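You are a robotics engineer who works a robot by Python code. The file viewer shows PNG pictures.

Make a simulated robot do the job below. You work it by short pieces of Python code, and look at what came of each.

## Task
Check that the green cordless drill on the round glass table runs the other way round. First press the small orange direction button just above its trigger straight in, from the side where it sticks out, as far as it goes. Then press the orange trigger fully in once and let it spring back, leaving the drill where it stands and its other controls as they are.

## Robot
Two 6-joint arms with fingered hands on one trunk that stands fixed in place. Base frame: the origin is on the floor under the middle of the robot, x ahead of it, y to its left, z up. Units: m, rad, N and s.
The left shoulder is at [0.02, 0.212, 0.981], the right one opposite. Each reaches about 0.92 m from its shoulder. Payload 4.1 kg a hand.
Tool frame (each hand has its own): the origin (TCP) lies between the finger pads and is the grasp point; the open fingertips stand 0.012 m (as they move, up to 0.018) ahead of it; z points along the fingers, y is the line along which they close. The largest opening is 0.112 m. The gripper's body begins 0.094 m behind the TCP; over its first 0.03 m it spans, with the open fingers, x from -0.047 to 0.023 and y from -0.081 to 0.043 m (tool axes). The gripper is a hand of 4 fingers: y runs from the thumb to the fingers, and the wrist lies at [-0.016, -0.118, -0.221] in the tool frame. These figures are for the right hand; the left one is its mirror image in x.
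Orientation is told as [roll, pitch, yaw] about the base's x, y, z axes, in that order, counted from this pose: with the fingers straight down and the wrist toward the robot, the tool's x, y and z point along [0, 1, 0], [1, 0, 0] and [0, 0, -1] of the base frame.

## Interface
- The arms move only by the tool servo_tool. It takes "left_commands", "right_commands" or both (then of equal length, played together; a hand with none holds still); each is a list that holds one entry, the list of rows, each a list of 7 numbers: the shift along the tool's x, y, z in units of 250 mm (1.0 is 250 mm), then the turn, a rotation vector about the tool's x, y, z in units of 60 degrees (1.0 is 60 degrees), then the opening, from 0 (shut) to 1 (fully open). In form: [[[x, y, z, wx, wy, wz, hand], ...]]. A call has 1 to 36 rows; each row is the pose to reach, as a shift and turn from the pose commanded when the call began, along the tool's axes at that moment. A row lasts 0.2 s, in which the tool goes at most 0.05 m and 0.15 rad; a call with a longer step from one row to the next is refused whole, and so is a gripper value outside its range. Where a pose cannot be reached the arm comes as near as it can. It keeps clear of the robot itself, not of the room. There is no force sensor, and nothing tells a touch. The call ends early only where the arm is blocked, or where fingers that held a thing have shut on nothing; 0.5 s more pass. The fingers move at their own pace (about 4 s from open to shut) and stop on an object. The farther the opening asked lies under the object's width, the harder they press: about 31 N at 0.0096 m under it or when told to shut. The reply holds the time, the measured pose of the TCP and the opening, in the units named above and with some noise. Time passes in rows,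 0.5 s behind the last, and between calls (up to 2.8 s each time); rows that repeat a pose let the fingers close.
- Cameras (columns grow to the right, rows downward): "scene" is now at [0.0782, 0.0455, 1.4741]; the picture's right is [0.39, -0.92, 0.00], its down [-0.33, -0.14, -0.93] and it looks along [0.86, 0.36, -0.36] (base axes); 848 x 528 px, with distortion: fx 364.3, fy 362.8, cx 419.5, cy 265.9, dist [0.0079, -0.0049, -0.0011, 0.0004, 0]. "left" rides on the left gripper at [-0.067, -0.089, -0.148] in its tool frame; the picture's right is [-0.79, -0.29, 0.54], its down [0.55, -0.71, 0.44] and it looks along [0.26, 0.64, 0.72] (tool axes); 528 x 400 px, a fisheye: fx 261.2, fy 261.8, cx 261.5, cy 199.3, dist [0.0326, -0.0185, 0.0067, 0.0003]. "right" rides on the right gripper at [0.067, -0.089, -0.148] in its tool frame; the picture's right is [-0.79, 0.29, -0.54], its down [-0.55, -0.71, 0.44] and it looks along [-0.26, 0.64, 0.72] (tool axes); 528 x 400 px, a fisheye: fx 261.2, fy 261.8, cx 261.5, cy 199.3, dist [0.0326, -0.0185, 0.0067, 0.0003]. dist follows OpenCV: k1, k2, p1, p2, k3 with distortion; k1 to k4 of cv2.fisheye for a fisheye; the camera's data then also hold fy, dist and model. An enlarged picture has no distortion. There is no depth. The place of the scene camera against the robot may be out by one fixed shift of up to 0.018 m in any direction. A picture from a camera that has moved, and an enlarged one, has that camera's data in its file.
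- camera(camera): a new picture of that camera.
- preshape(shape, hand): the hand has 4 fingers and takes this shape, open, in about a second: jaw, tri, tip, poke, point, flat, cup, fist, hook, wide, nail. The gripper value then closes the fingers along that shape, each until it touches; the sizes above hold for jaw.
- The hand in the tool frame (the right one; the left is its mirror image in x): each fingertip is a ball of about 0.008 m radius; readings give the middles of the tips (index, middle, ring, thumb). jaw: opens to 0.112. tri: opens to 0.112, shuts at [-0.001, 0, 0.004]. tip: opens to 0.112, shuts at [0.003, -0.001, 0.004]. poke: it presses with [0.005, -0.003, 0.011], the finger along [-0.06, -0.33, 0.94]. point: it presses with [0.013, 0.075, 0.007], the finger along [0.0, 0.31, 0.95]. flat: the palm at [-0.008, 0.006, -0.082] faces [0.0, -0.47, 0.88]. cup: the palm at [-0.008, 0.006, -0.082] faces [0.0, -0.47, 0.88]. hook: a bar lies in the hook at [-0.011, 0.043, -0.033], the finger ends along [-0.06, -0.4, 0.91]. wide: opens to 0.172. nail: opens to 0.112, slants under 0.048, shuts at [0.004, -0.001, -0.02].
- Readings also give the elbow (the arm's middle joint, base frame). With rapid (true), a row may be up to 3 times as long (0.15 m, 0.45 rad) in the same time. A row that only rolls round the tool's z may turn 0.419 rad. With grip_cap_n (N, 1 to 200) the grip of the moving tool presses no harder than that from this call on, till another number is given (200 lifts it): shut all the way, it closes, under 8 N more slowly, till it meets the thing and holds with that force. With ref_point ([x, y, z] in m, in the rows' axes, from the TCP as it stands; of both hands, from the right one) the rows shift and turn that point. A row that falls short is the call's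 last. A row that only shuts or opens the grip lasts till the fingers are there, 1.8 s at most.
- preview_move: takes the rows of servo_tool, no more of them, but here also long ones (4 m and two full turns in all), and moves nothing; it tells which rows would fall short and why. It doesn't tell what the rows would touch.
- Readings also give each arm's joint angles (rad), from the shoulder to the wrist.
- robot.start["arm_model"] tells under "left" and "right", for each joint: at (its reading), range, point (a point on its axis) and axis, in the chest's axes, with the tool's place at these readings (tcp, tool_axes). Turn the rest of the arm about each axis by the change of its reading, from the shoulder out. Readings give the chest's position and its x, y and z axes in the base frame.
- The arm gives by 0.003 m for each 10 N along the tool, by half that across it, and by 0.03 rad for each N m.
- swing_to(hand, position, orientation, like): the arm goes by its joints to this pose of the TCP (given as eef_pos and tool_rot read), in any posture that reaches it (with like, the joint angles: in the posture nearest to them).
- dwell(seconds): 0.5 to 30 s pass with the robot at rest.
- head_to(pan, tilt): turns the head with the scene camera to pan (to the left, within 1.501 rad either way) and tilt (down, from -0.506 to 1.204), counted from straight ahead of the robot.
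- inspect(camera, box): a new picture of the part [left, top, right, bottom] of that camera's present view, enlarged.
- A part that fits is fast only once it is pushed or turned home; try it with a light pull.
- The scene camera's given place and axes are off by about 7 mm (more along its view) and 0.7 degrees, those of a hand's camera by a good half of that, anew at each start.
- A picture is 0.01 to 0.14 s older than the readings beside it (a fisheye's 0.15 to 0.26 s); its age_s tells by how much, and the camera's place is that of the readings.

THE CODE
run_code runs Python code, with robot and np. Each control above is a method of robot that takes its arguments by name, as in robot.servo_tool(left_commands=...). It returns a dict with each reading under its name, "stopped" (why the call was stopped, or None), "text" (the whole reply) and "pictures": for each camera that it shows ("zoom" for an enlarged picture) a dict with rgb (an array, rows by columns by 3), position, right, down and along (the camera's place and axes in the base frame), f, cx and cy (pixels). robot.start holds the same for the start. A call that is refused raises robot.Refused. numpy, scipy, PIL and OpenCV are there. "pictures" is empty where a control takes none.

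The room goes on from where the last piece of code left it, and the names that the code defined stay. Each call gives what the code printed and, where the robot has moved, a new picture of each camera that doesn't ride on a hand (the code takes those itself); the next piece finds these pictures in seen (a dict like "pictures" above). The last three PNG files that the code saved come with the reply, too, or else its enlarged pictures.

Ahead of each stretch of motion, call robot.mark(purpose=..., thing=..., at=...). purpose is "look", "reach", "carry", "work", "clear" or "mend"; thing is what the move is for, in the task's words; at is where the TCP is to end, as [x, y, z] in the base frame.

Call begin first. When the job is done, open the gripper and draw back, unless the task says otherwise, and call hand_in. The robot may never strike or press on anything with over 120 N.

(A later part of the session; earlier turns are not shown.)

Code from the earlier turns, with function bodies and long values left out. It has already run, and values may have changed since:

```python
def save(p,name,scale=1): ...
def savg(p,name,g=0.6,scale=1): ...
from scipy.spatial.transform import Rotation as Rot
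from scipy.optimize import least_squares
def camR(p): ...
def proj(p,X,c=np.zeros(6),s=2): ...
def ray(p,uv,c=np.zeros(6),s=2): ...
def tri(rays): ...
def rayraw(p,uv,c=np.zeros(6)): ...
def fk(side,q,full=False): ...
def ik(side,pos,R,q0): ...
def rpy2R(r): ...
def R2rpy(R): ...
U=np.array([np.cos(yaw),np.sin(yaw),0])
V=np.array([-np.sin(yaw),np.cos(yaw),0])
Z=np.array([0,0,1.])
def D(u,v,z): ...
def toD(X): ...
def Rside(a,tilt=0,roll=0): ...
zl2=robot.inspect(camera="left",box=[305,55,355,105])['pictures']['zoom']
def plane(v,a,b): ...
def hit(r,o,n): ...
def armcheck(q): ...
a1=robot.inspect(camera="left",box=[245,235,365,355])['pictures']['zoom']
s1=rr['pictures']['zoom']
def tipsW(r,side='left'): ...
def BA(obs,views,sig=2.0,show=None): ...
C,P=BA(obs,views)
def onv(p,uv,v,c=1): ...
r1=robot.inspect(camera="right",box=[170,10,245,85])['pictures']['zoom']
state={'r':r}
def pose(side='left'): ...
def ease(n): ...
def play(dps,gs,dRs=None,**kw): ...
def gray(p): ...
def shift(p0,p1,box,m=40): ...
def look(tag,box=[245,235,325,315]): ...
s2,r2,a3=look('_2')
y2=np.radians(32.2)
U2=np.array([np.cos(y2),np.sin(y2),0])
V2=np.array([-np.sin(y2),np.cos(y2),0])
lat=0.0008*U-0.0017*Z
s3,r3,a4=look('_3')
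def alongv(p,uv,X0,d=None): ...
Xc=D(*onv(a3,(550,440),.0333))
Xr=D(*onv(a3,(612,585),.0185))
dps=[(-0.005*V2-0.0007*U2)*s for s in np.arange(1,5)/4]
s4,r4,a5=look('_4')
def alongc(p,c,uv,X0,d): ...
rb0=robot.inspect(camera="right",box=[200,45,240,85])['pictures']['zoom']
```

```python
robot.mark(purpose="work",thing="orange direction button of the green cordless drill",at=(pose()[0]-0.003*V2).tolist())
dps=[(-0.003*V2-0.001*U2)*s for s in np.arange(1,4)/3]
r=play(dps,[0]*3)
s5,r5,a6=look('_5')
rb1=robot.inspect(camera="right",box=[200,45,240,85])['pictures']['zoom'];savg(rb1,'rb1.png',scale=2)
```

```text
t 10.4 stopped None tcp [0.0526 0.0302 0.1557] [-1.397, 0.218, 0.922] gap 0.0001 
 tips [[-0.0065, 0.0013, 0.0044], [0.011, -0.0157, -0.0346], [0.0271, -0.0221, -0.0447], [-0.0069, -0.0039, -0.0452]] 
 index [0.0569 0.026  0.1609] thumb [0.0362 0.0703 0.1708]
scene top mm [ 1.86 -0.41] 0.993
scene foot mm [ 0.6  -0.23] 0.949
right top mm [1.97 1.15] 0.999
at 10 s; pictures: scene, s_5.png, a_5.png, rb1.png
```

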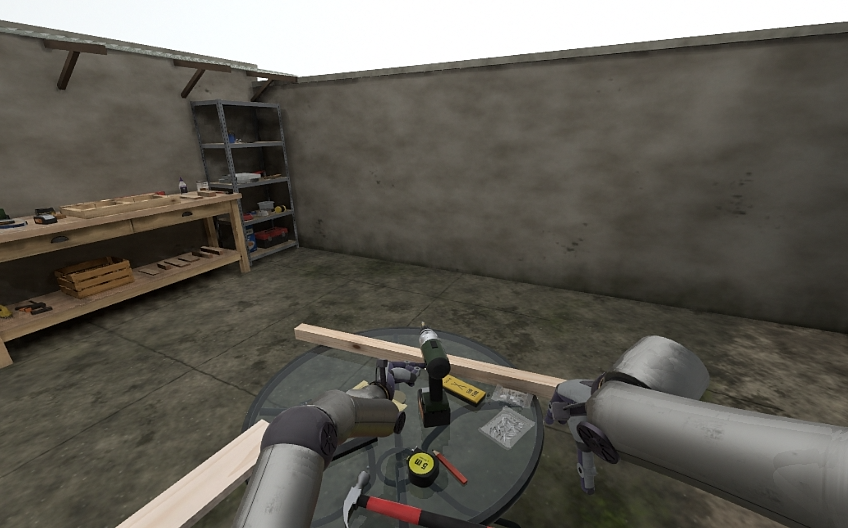

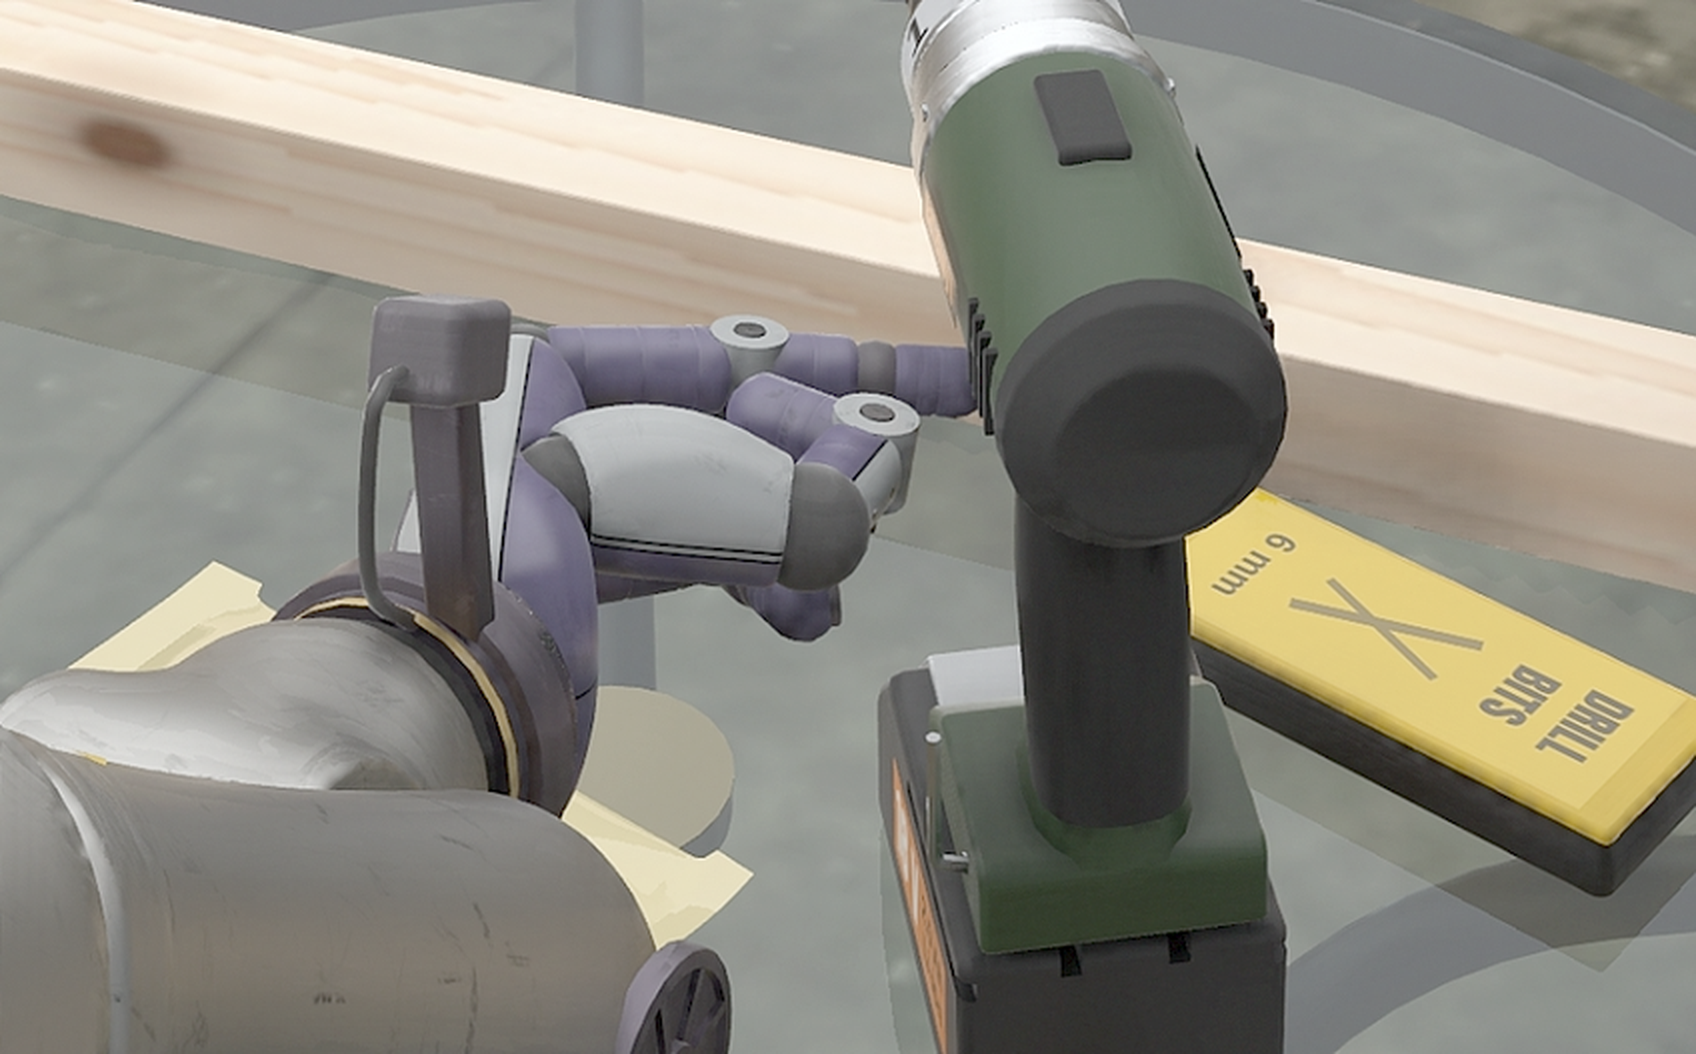

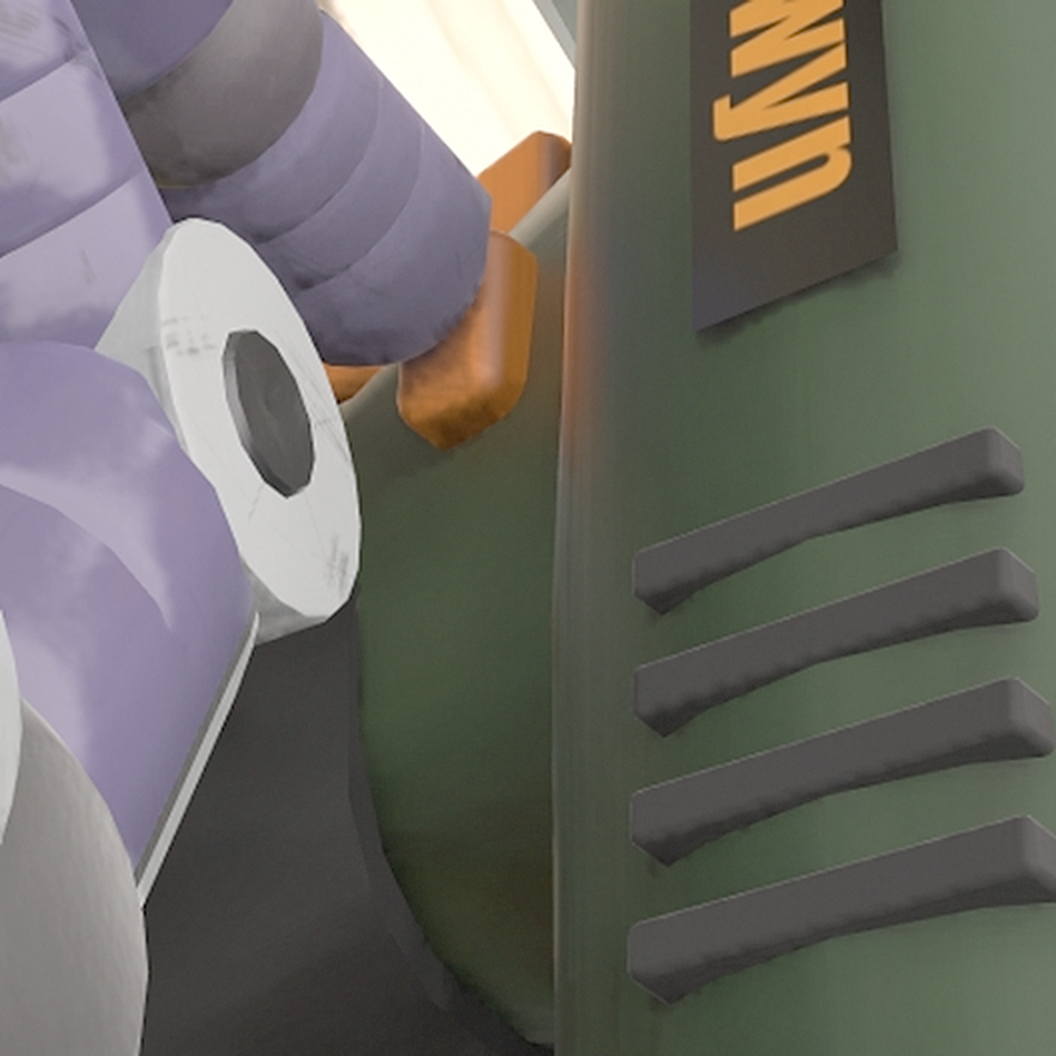

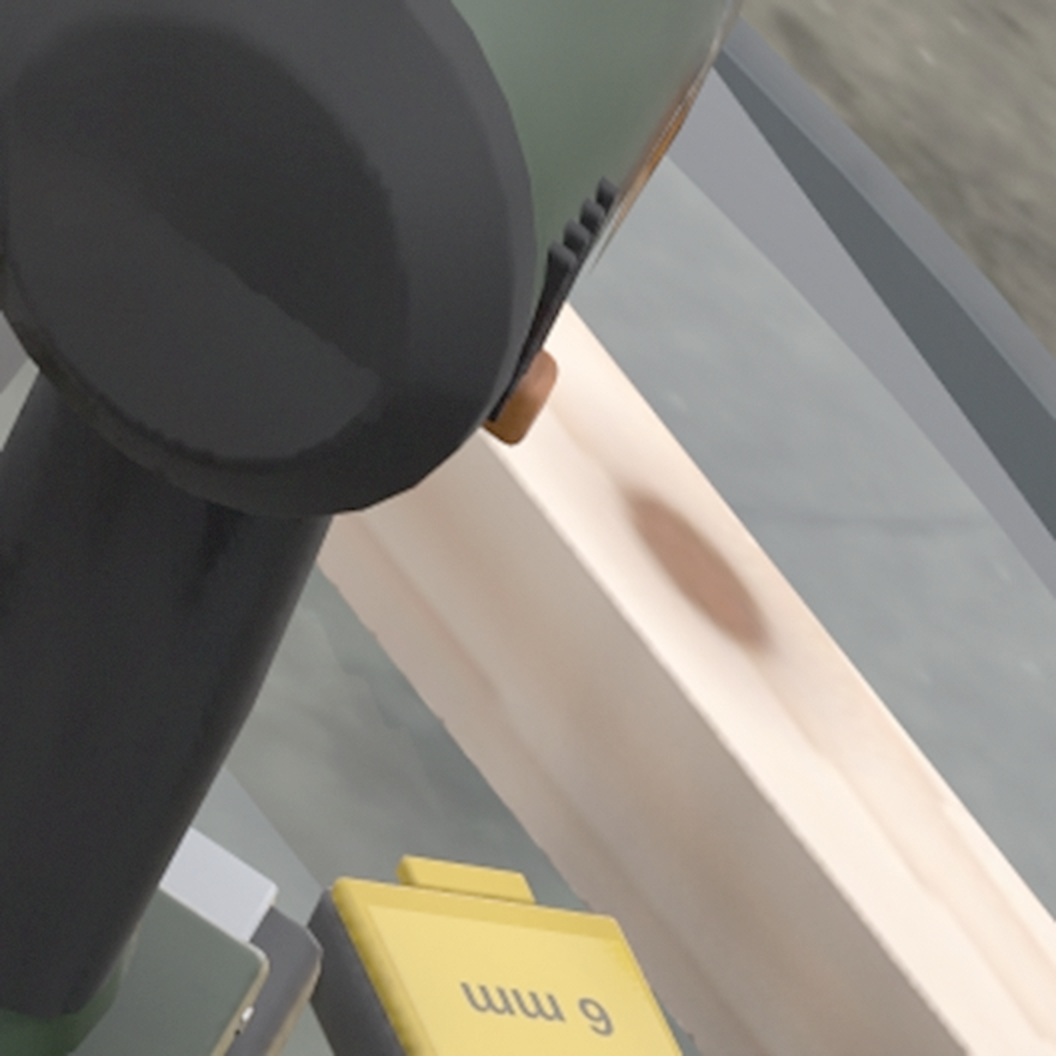

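```python
qn=state['r']['left_joint angles'];print(qn)
for a in (3,5,7):
  for tilt in (5,10):
    Rt=Rside(a,tilt=tilt,roll=8)
    for v in (.062,.003):
        q,e=ik('left',D(.045,v,.135),Rt,qn);ac=armcheck(q);print(a,tilt,v,q,round(e,4),ac['w'],ac['disc'],ac['plank'])
    T=D(.045,.003,.135)
    print('   idx',toD(T+Rt@[-.0097,.038,.004]),'mid',toD(T+Rt@[.011,.038,.004]),'ring',toD(T+Rt@[.0317,.038,0]),'th',toD(T+Rt@[0,-.039,.0025]),'cam',toD(T+Rt@[-0.067,-0.089,-0.148]))
Rt=Rside(5,tilt=8,roll=8)
p,R=pose();w=R.T@Rot.from_matrix(Rt@R.T).as_rotvec()/np.radians(60)
rows=[[*map(float,R.T@(D(.045,v,z)-p)/.25),*map(float,w),0.] for v,z in ((.062,.142),(.003,.135))]
print(robot.preview_move(left_commands=[rows])['text'])
```

```text
[0.251, 1.098, 0.0, 1.154, -0.426, -0.447, 1.62]
3 5 0.062 [ 0.4621  1.2439  0.      0.9569 -1.2261 -0.7361  2.1832] 0.0 [0.5898 0.4995 0.8725] [0.5518 0.4141 0.8146] 0.004
3 5 0.003 [ 0.3721  1.3129  0.      0.8566 -1.1776 -0.6562  2.1875] 0.0 [0.6207 0.4492 0.8725] [0.5827 0.364  0.8142] 0.055
   idx [0.0841 0.0006 0.1391] mid [0.0813 0.0024 0.1187] ring [0.0782 0.0082 0.0986] th [ 0.0066 -0.002   0.14  ] cam [-0.0414  0.1386  0.227 ]
3 10 0.062 [ 0.4532  1.2042  0.      0.991  -1.2673 -0.6661  2.1651] 0.0 [0.5912 0.4973 0.891 ] [0.5504 0.4151 0.8304] 0.022
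3 10 0.003 [ 0.3631  1.272   0.      0.8945 -1.2204 -0.587   2.1709] 0.0 [0.622 0.447 0.891] [0.5813 0.3652 0.8299] 0.067
   idx [0.0841 0.0003 0.1389] mid [0.0813 0.0038 0.1187] ring [0.0782 0.0113 0.0992] th [ 0.0066 -0.0024  0.1395] cam [-0.0414  0.1301  0.2384]
5 5 0.062 [ 0.4453  1.2173  0.      1.0191 -1.1292 -0.7186  2.0932] 0.0 [0.5861 0.4917 0.8731] [0.5509 0.4001 0.8232] 0.012
5 5 0.003 [ 0.3536  1.2842  0.      0.9214 -1.0663 -0.6396  2.0837] 0.0 [0.6169 0.4414 0.8731] [0.5817 0.3493 0.8241] 0.063
   idx [0.0842 0.002  0.1392] mid [0.0813 0.0037 0.1188] ring [0.0781 0.0095 0.0988] th [ 0.0067 -0.0033  0.1398] cam [-0.0462  0.1351  0.2274]
5 10 0.062 [ 0.4354  1.1797  0.      1.049  -1.1605 -0.6463  2.0667] 0.0 [0.5874 0.4894 0.8912] [0.55   0.4002 0.8388] 0.028
5 10 0.003 [ 0.3435  1.2462  0.      0.9535 -1.0977 -0.5674  2.0574] 0.0 [0.6183 0.4391 0.8912] [0.5809 0.3494 0.8397] 0.074
   idx [0.0842 0.0016 0.1391] mid [0.0813 0.0052 0.1189] ring [0.0781 0.0126 0.0995] th [ 0.0067 -0.0037  0.1393] cam [-0.0462  0.1266  0.2385]
7 5 0.062 [ 0.4285  1.1953  0.      1.0698 -1.0345 -0.7045  2.0088] 0.0 [0.5825 0.4837 0.8737] [0.5509 0.3871 0.8315] 0.021
7 5 0.003 [ 0.3355  1.2616  0.      0.9716 -0.9601 -0.6263  1.9886] 0.0 [0.6134 0.4334 0.8737] [0.5818 0.3359 0.8336] 0.071
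   idx [0.0842 0.0033 0.1393] mid [0.0813 0.0051 0.1189] ring [0.0779 0.0108 0.0989] th [ 0.007  -0.0047  0.1397] cam [-0.051   0.1315  0.2277]
7 10 0.062 [ 0.4176  1.1597  0.      1.096  -1.0556 -0.6307  1.9732] 0.0 [0.5839 0.4814 0.8914] [0.5506 0.3864 0.8471] 0.035
7 10 0.003 [ 0.3242  1.226   0.      0.9987 -0.9796 -0.5521  1.9515] 0.0 [0.6147 0.4311 0.8914] [0.5816 0.335  0.8493] 0.081
   idx [0.0842 0.0029 0.1393] mid [0.0813 0.0065 0.1192] ring [0.0779 0.0139 0.0997] th [ 0.007  -0.0051  0.139 ] cam [-0.051   0.1229  0.2385]
every row is in reach
left fingertips at the last pose, as now bent (base frame): [[0.847, 0.331, 0.855], [0.809, 0.353, 0.847], [0.794, 0.358, 0.833], [0.816, 0.367, 0.864]]
at 10 s; pictures: scene
```

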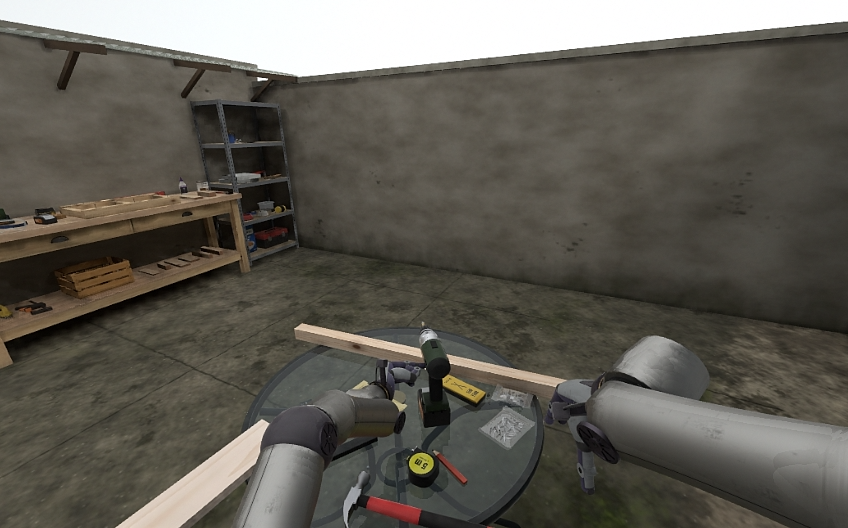

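```python
p,R=pose()
R1=Rside(13,tilt=10,roll=10);T1=D(.044,.064,.141)
robot.mark(purpose="clear",thing="orange direction button of the green cordless drill",at=T1.tolist())
rv=Rot.from_matrix(R1@R.T).as_rotvec();d=T1-p;dv=V2*(d@V2);dl=d-dv
sv=[.04,.1,.22,.45,.7,.88,.97,1];sl=[0,0,0,.1,.35,.65,.9,1]
r=play([dv*a+dl*b for a,b in zip(sv,sl)],[0]*8,[rv*b for b in sl])
robot.mark(purpose="reach",thing="orange trigger of the green cordless drill",at=D(.045,.003,.135).tolist())
r=robot.preshape(shape="jaw",hand="left");state['r']=r;print(r['left_finger_gap'],r['left_fingertips'],toD(r['left_eef_pos']),[toD(t) for t in tipsW(r)])
s6,r6,a7=look('_6',box=[215,175,365,375])
```

```text
t 12.5 stopped None tcp [0.0442 0.0625 0.1399] [-1.361, 0.126, 0.806] gap 0.0001 
 tips [[-0.0054, -0.0012, 0.0032], [0.011, -0.0157, -0.0346], [0.0271, -0.0221, -0.0447], [-0.0069, -0.0039, -0.0452]] 
 index [0.0447 0.0583 0.1446] thumb [0.0316 0.1034 0.1564]
0.1056 [[-0.0119, 0.0613, 0.0045], [0.0107, 0.0596, 0.005], [0.033, 0.0542, 0.0022], [0.0008, -0.0625, 0.0035]] [0.0441 0.0624 0.1398] [array([0.106 , 0.0715, 0.1427]), array([0.1006, 0.0744, 0.1209]), array([0.0909, 0.0795, 0.1005]), array([-0.0153,  0.0434,  0.1462])]
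scene top mm [0.12 0.03] 0.995
scene foot mm [0.17 0.04] 0.968
right top mm [ 0.13 -0.07] 0.999
at 13 s; pictures: scene, r_6.png, s_6.png, a_6.png
```

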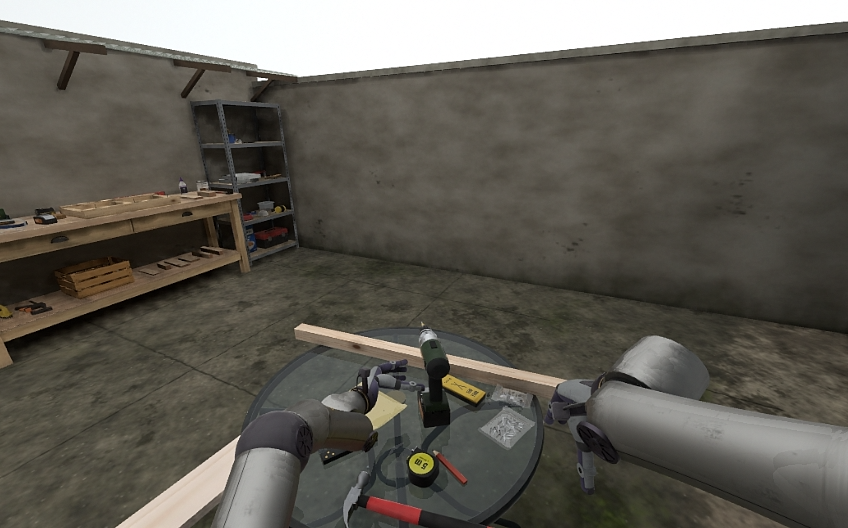

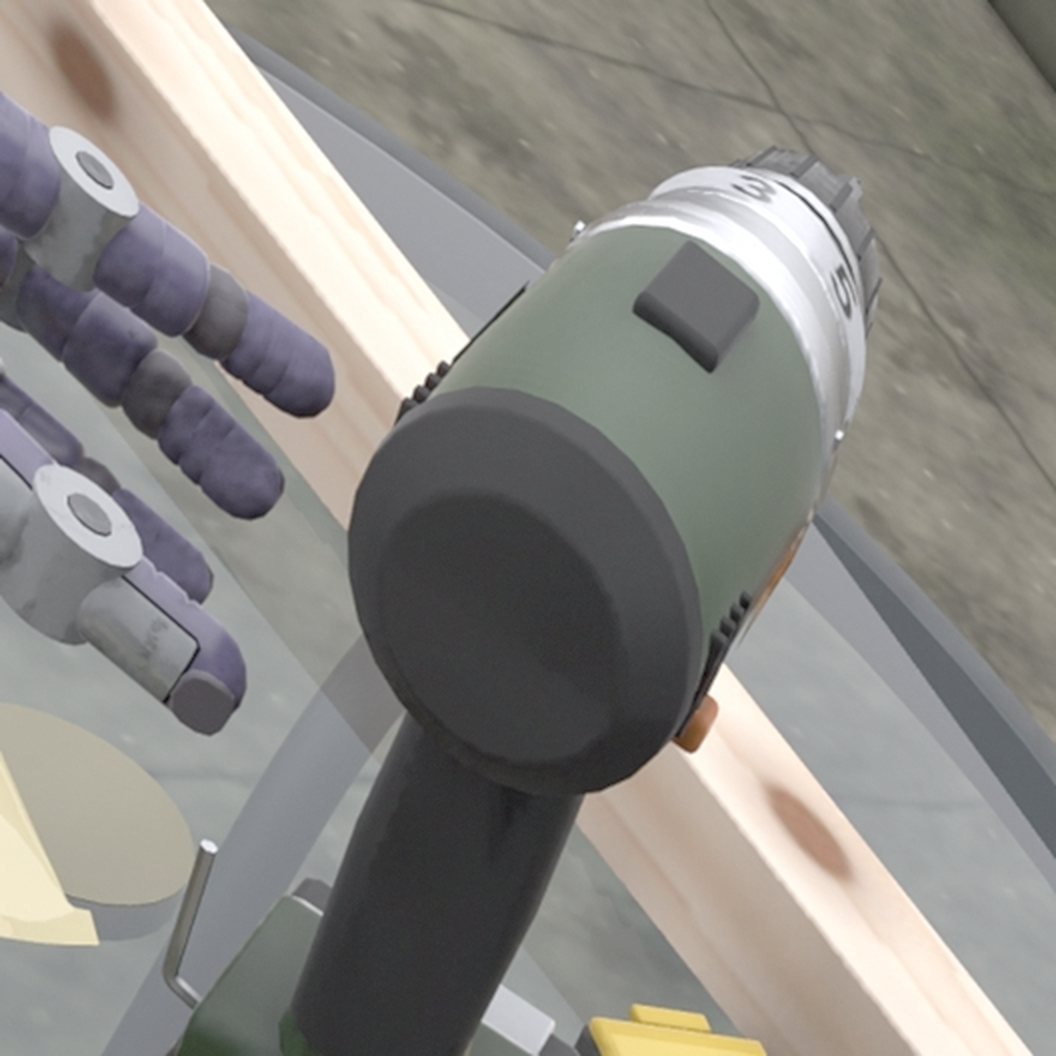

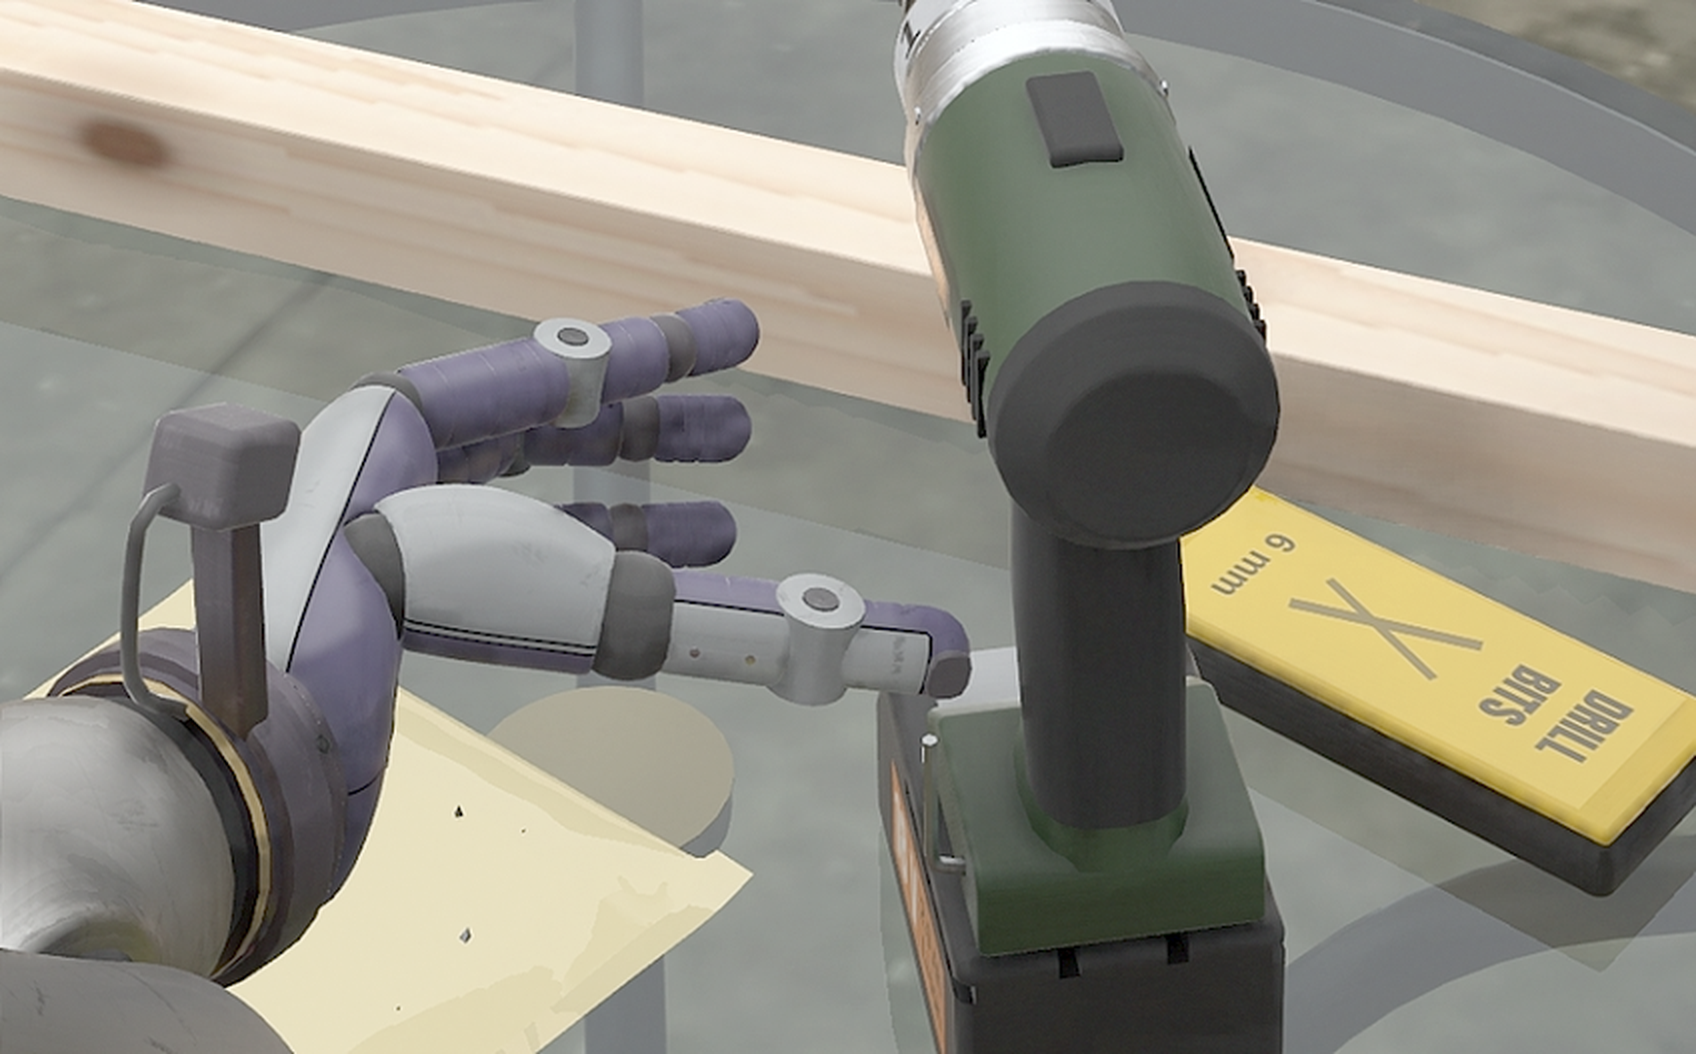

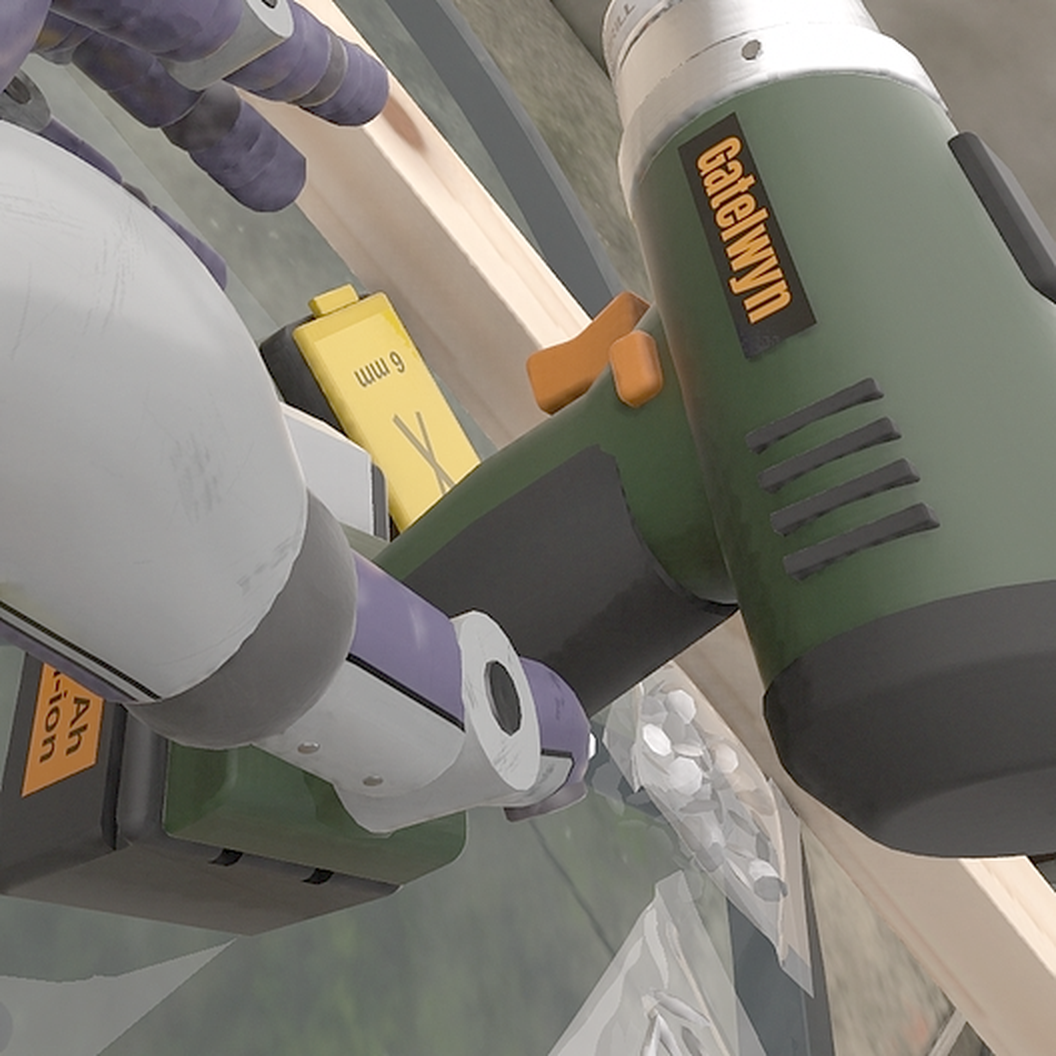

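```python
print('check',proj(a7,np.array([P['screw'],P['vent1'],P['vent4'],P['nL']]),C[1]))
for n,uv,uv1 in (('low front',(529,359),(463,371)),('top front',(622,292),(615,304)),('mid',(574,339),(530,360))):
    X,e=tri([ray(a7,uv,C[1]),ray(a1,uv1,C[1])]);print(n,toD(X),np.round(e,4),onv(a7,uv,.007))
# handle section at a height: tangent lines from several views, fit a superellipse
lines={'a7 rear':(a7,1,(738,608),(592,717)),'a1 rear':(a1,1,(710,828),(570,900)),'a7 front':(a7,1,(585,394),(490,456)),'a1 front':(a1,1,(540,452),(380,520)),
 'zl2 rear':(zl2,1,(910,505),(1000,715)),'zl2 front':(zl2,1,(578,556),(640,690)),'s left':(s1,0,(1012,510),(1012,600)),'s right':(s1,0,(1179,540),(1183,620)),'r left':(r1,2,(403,715),(350,850)),'r right':(r1,2,(582,797),(535,915))}
for z in (.125,.139):
    Ls=[]
    for n,(p_,c,a_,b_) in lines.items():
        o,d1=ray(p_,a_,C[c]);_,d2=ray(p_,b_,C[c]);nn=np.array([U,V,Z])@np.cross(d1,d2);nn/=np.linalg.norm(nn[:2]);oo=toD(o)
        k=nn@oo-nn[2]*z
        if k-nn[:2]@[.04,.001]<0: nn=-nn;k=-k
        Ls.append((nn[:2],k))
    for pw in (2,2.5):
        qq=pw/(pw-1)
        f=lambda x:[ (n@x[:2]+(abs(n[0]*x[2])**qq+abs(n[1]*x[3])**qq)**(1/qq)-k)*1000 for n,k in Ls]
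        s=least_squares(f,[.04,.001,.024,.018]);print(z,pw,s.x,'rear',s.x[0]-s.x[2],'front',s.x[0]+s.x[2],np.round(s.fun,1))
```

```text
check [[753.5917  48.8056]
 [875.186  382.3809]
 [929.4832 509.4189]
 [230.5731 853.6397]]
low front [0.0817 0.0017 0.1239] [0.0002 0.0002] [0.0773 0.007  0.1275]
top front [0.0782 0.0093 0.1542] [0.0002 0.0002] [0.0804 0.007  0.1526]
mid [0.0741 0.0094 0.1409] [0. 0.] [0.0761 0.007  0.1394]
0.125 2 [0.0366 0.0008 0.0257 0.0182] rear 0.010997416189954066 front 0.062299702714463626 [ 0.5  0.  -0.3  0.2 -1.1 -0.5  0.7 -0.2 -0.2  0.9]
0.125 2.5 [0.0365 0.0008 0.0242 0.0177] rear 0.012323735735051074 front 0.060662083333654804 [ 0.5 -0.1 -0.3  0.1 -0.5 -0.1  0.5 -0.3 -0.3  0.6]
0.139 2 [0.0389 0.0009 0.0245 0.018 ] rear 0.014420752820697737 front 0.06343022664713419 [ 0.6  0.2 -0.4  0.1 -1.6 -0.5  1.  -0.3 -0.4  1.3]
0.139 2.5 [0.0388 0.0009 0.023  0.0175] rear 0.0157325715035154 front 0.061813546197368424 [ 0.6  0.1 -0.3 -0.  -1.1 -0.2  0.9 -0.4 -0.6  1. ]
at 13 s; pictures: none, as the robot has not moved
```

```python
p,R=pose()
R2=Rside(6,tilt=10,roll=8);T2=D(.046,.0025,.135)
robot.mark(purpose="reach",thing="orange trigger of the green cordless drill",at=T2.tolist())
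rv=Rot.from_matrix(R2@R.T).as_rotvec();d=T2-p
n=9;ss=ease(n);g1=0.073/0.112
r=play([d*s for s in ss],[1+(g1-1)*(i+1)/n for i in range(n)],[rv*s for s in ss],grip_cap_n=15)
print([toD(t) for t in tipsW(r)])
s7,r7,a8=look('_7',box=[215,195,345,335])
```

```text
t 15.7 stopped None tcp [0.0456 0.0032 0.1336] [-1.379, 0.123, 0.672] gap 0.0713 
 tips [[-0.0097, 0.0439, 0.0036], [0.0107, 0.0452, 0.0038], [0.032, 0.0449, -0.0003], [-0.0005, -0.0434, 0.0033]] 
 index [0.0905 0.0033 0.137 ] thumb [ 0.0032 -0.0054  0.1388]
[array([0.0905, 0.0033, 0.137 ]), array([0.0889, 0.0068, 0.1169]), array([0.0852, 0.0145, 0.097 ]), array([ 0.0032, -0.0054,  0.1388])]
scene top mm [0.1  0.04] 0.998
scene foot mm [0.26 0.03] 0.973
right top mm [ 0.1  -0.06] 0.999
at 16 s; pictures: scene, r_7.png, s_7.png, a_7.png
```

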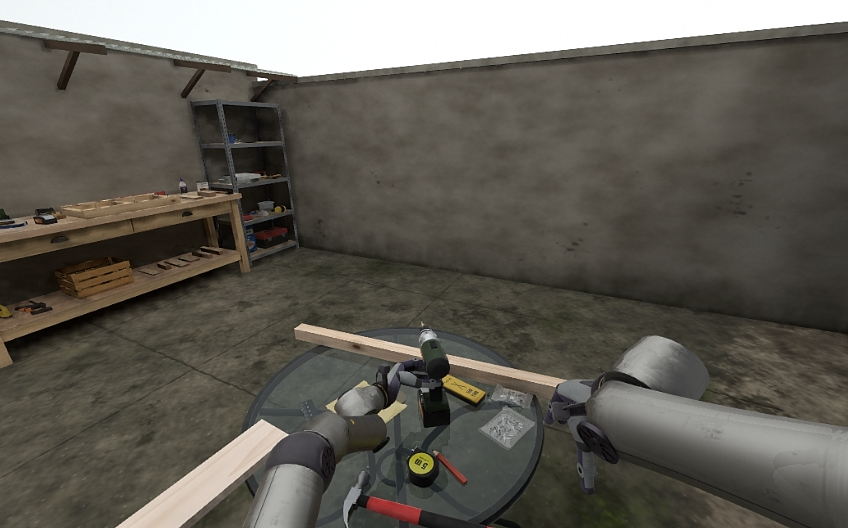

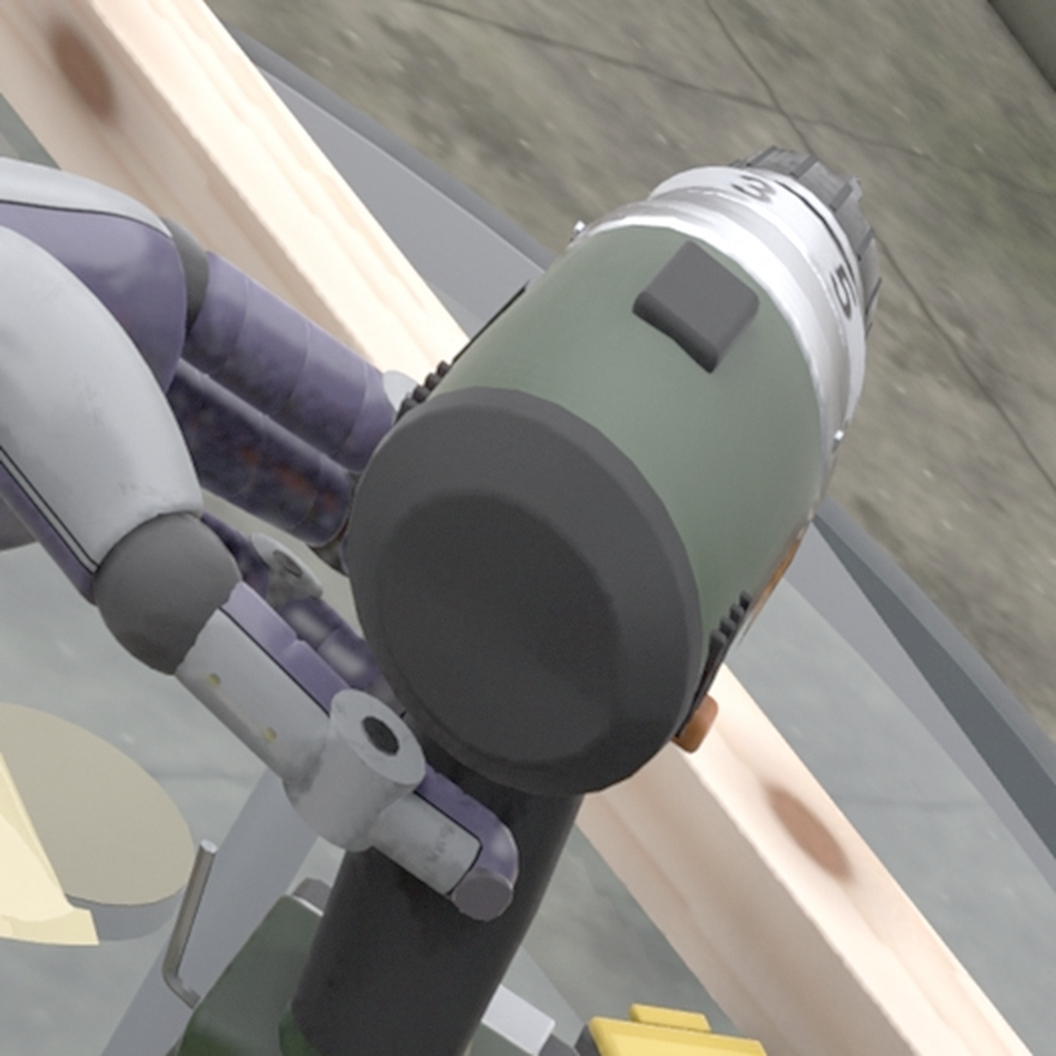

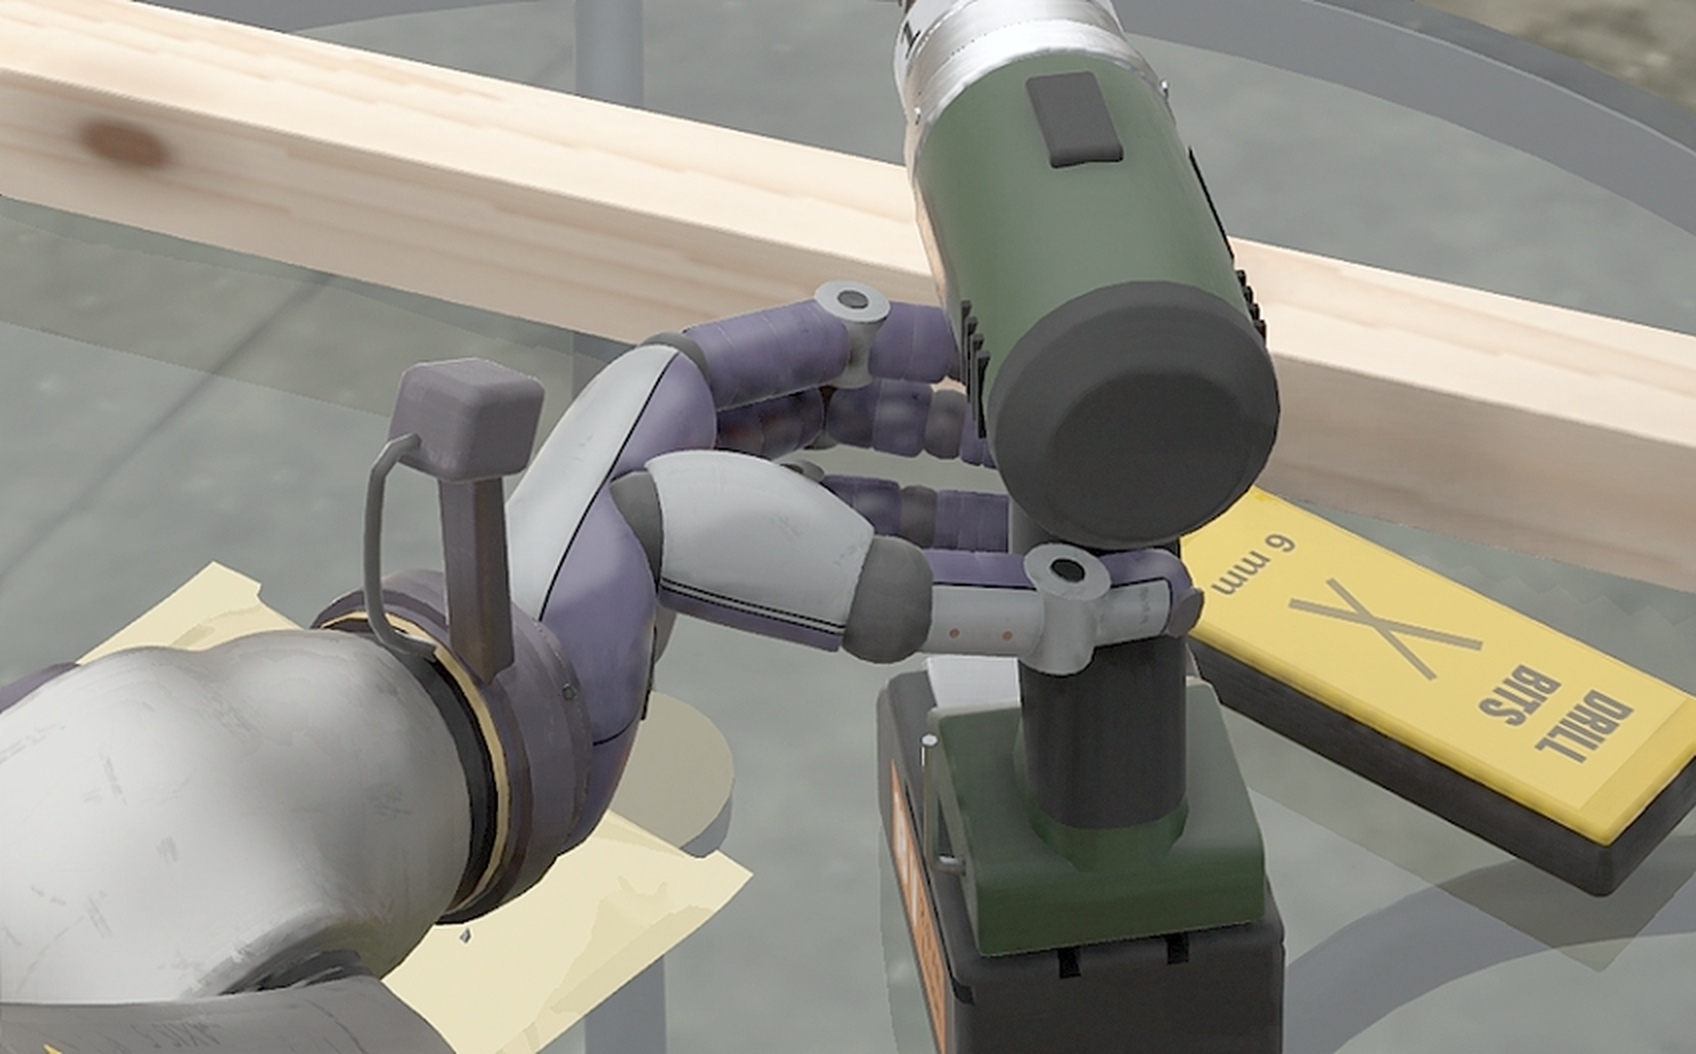

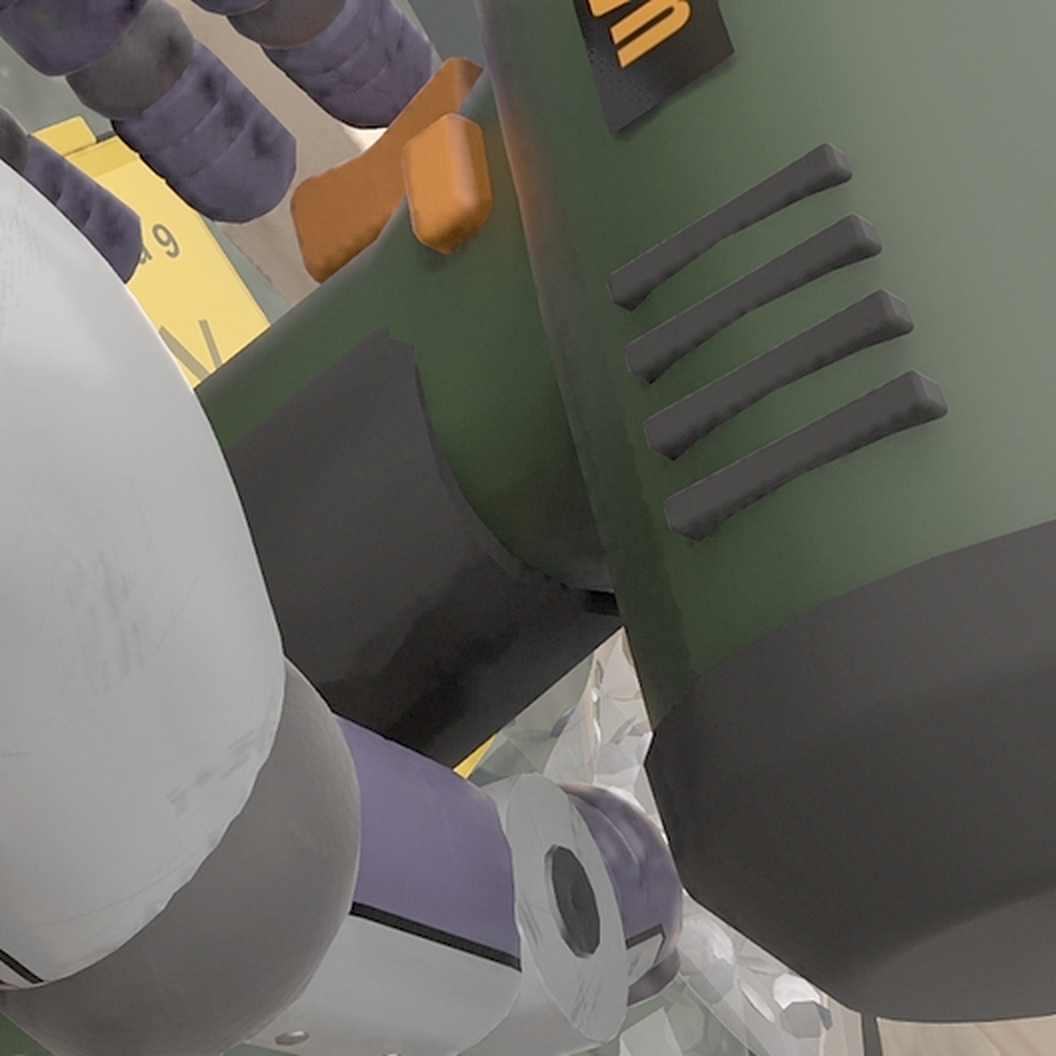

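```python
t0=robot.inspect(camera="left",box=[225,190,295,260])['pictures']['zoom']
robot.mark(purpose="work",thing="orange trigger of the green cordless drill",at=(pose()[0]-0.005*U2).tolist())
gs=np.array([.0695,.066,.0625,.059,.0555,.052,.0485,.045,.045])/.112
us=np.array([.3,.7,1,1.5,3,4.3,5,5,5])/1000
r=play([-u*U2 for u in us],gs,grip_cap_n=15)
print([toD(t) for t in tipsW(r)])
s8,r8,a9=look('_8',box=[215,195,345,335])
t1=robot.inspect(camera="left",box=[225,190,295,260])['pictures']['zoom']
savg({'rgb':np.hstack([t0['rgb'],t1['rgb']])},'t01.png',scale=1.6)
```

```text
t 19.2 stopped None tcp [0.0409 0.0027 0.1346] [-1.38, 0.123, 0.676] gap 0.0463 
 tips [[-0.0102, 0.0382, 0.0034], [0.0105, 0.0283, 0.0042], [0.031, 0.028, -0.0004], [-0.0012, -0.0278, 0.0032]] 
 index [0.0804 0.0024 0.1392] thumb [ 0.0141 -0.0041  0.1386]
[array([0.0804, 0.0024, 0.1392]), array([0.0677, 0.004 , 0.1201]), array([0.064, 0.012, 0.101]), array([ 0.0141, -0.0041,  0.1386])]
scene top mm [0.2  0.06] 0.993
scene foot mm [0.27 0.01] 0.965
right top mm [ 0.11 -0.08] 0.998
at 21 s; pictures: scene, s_8.png, a_8.png, t01.png
```

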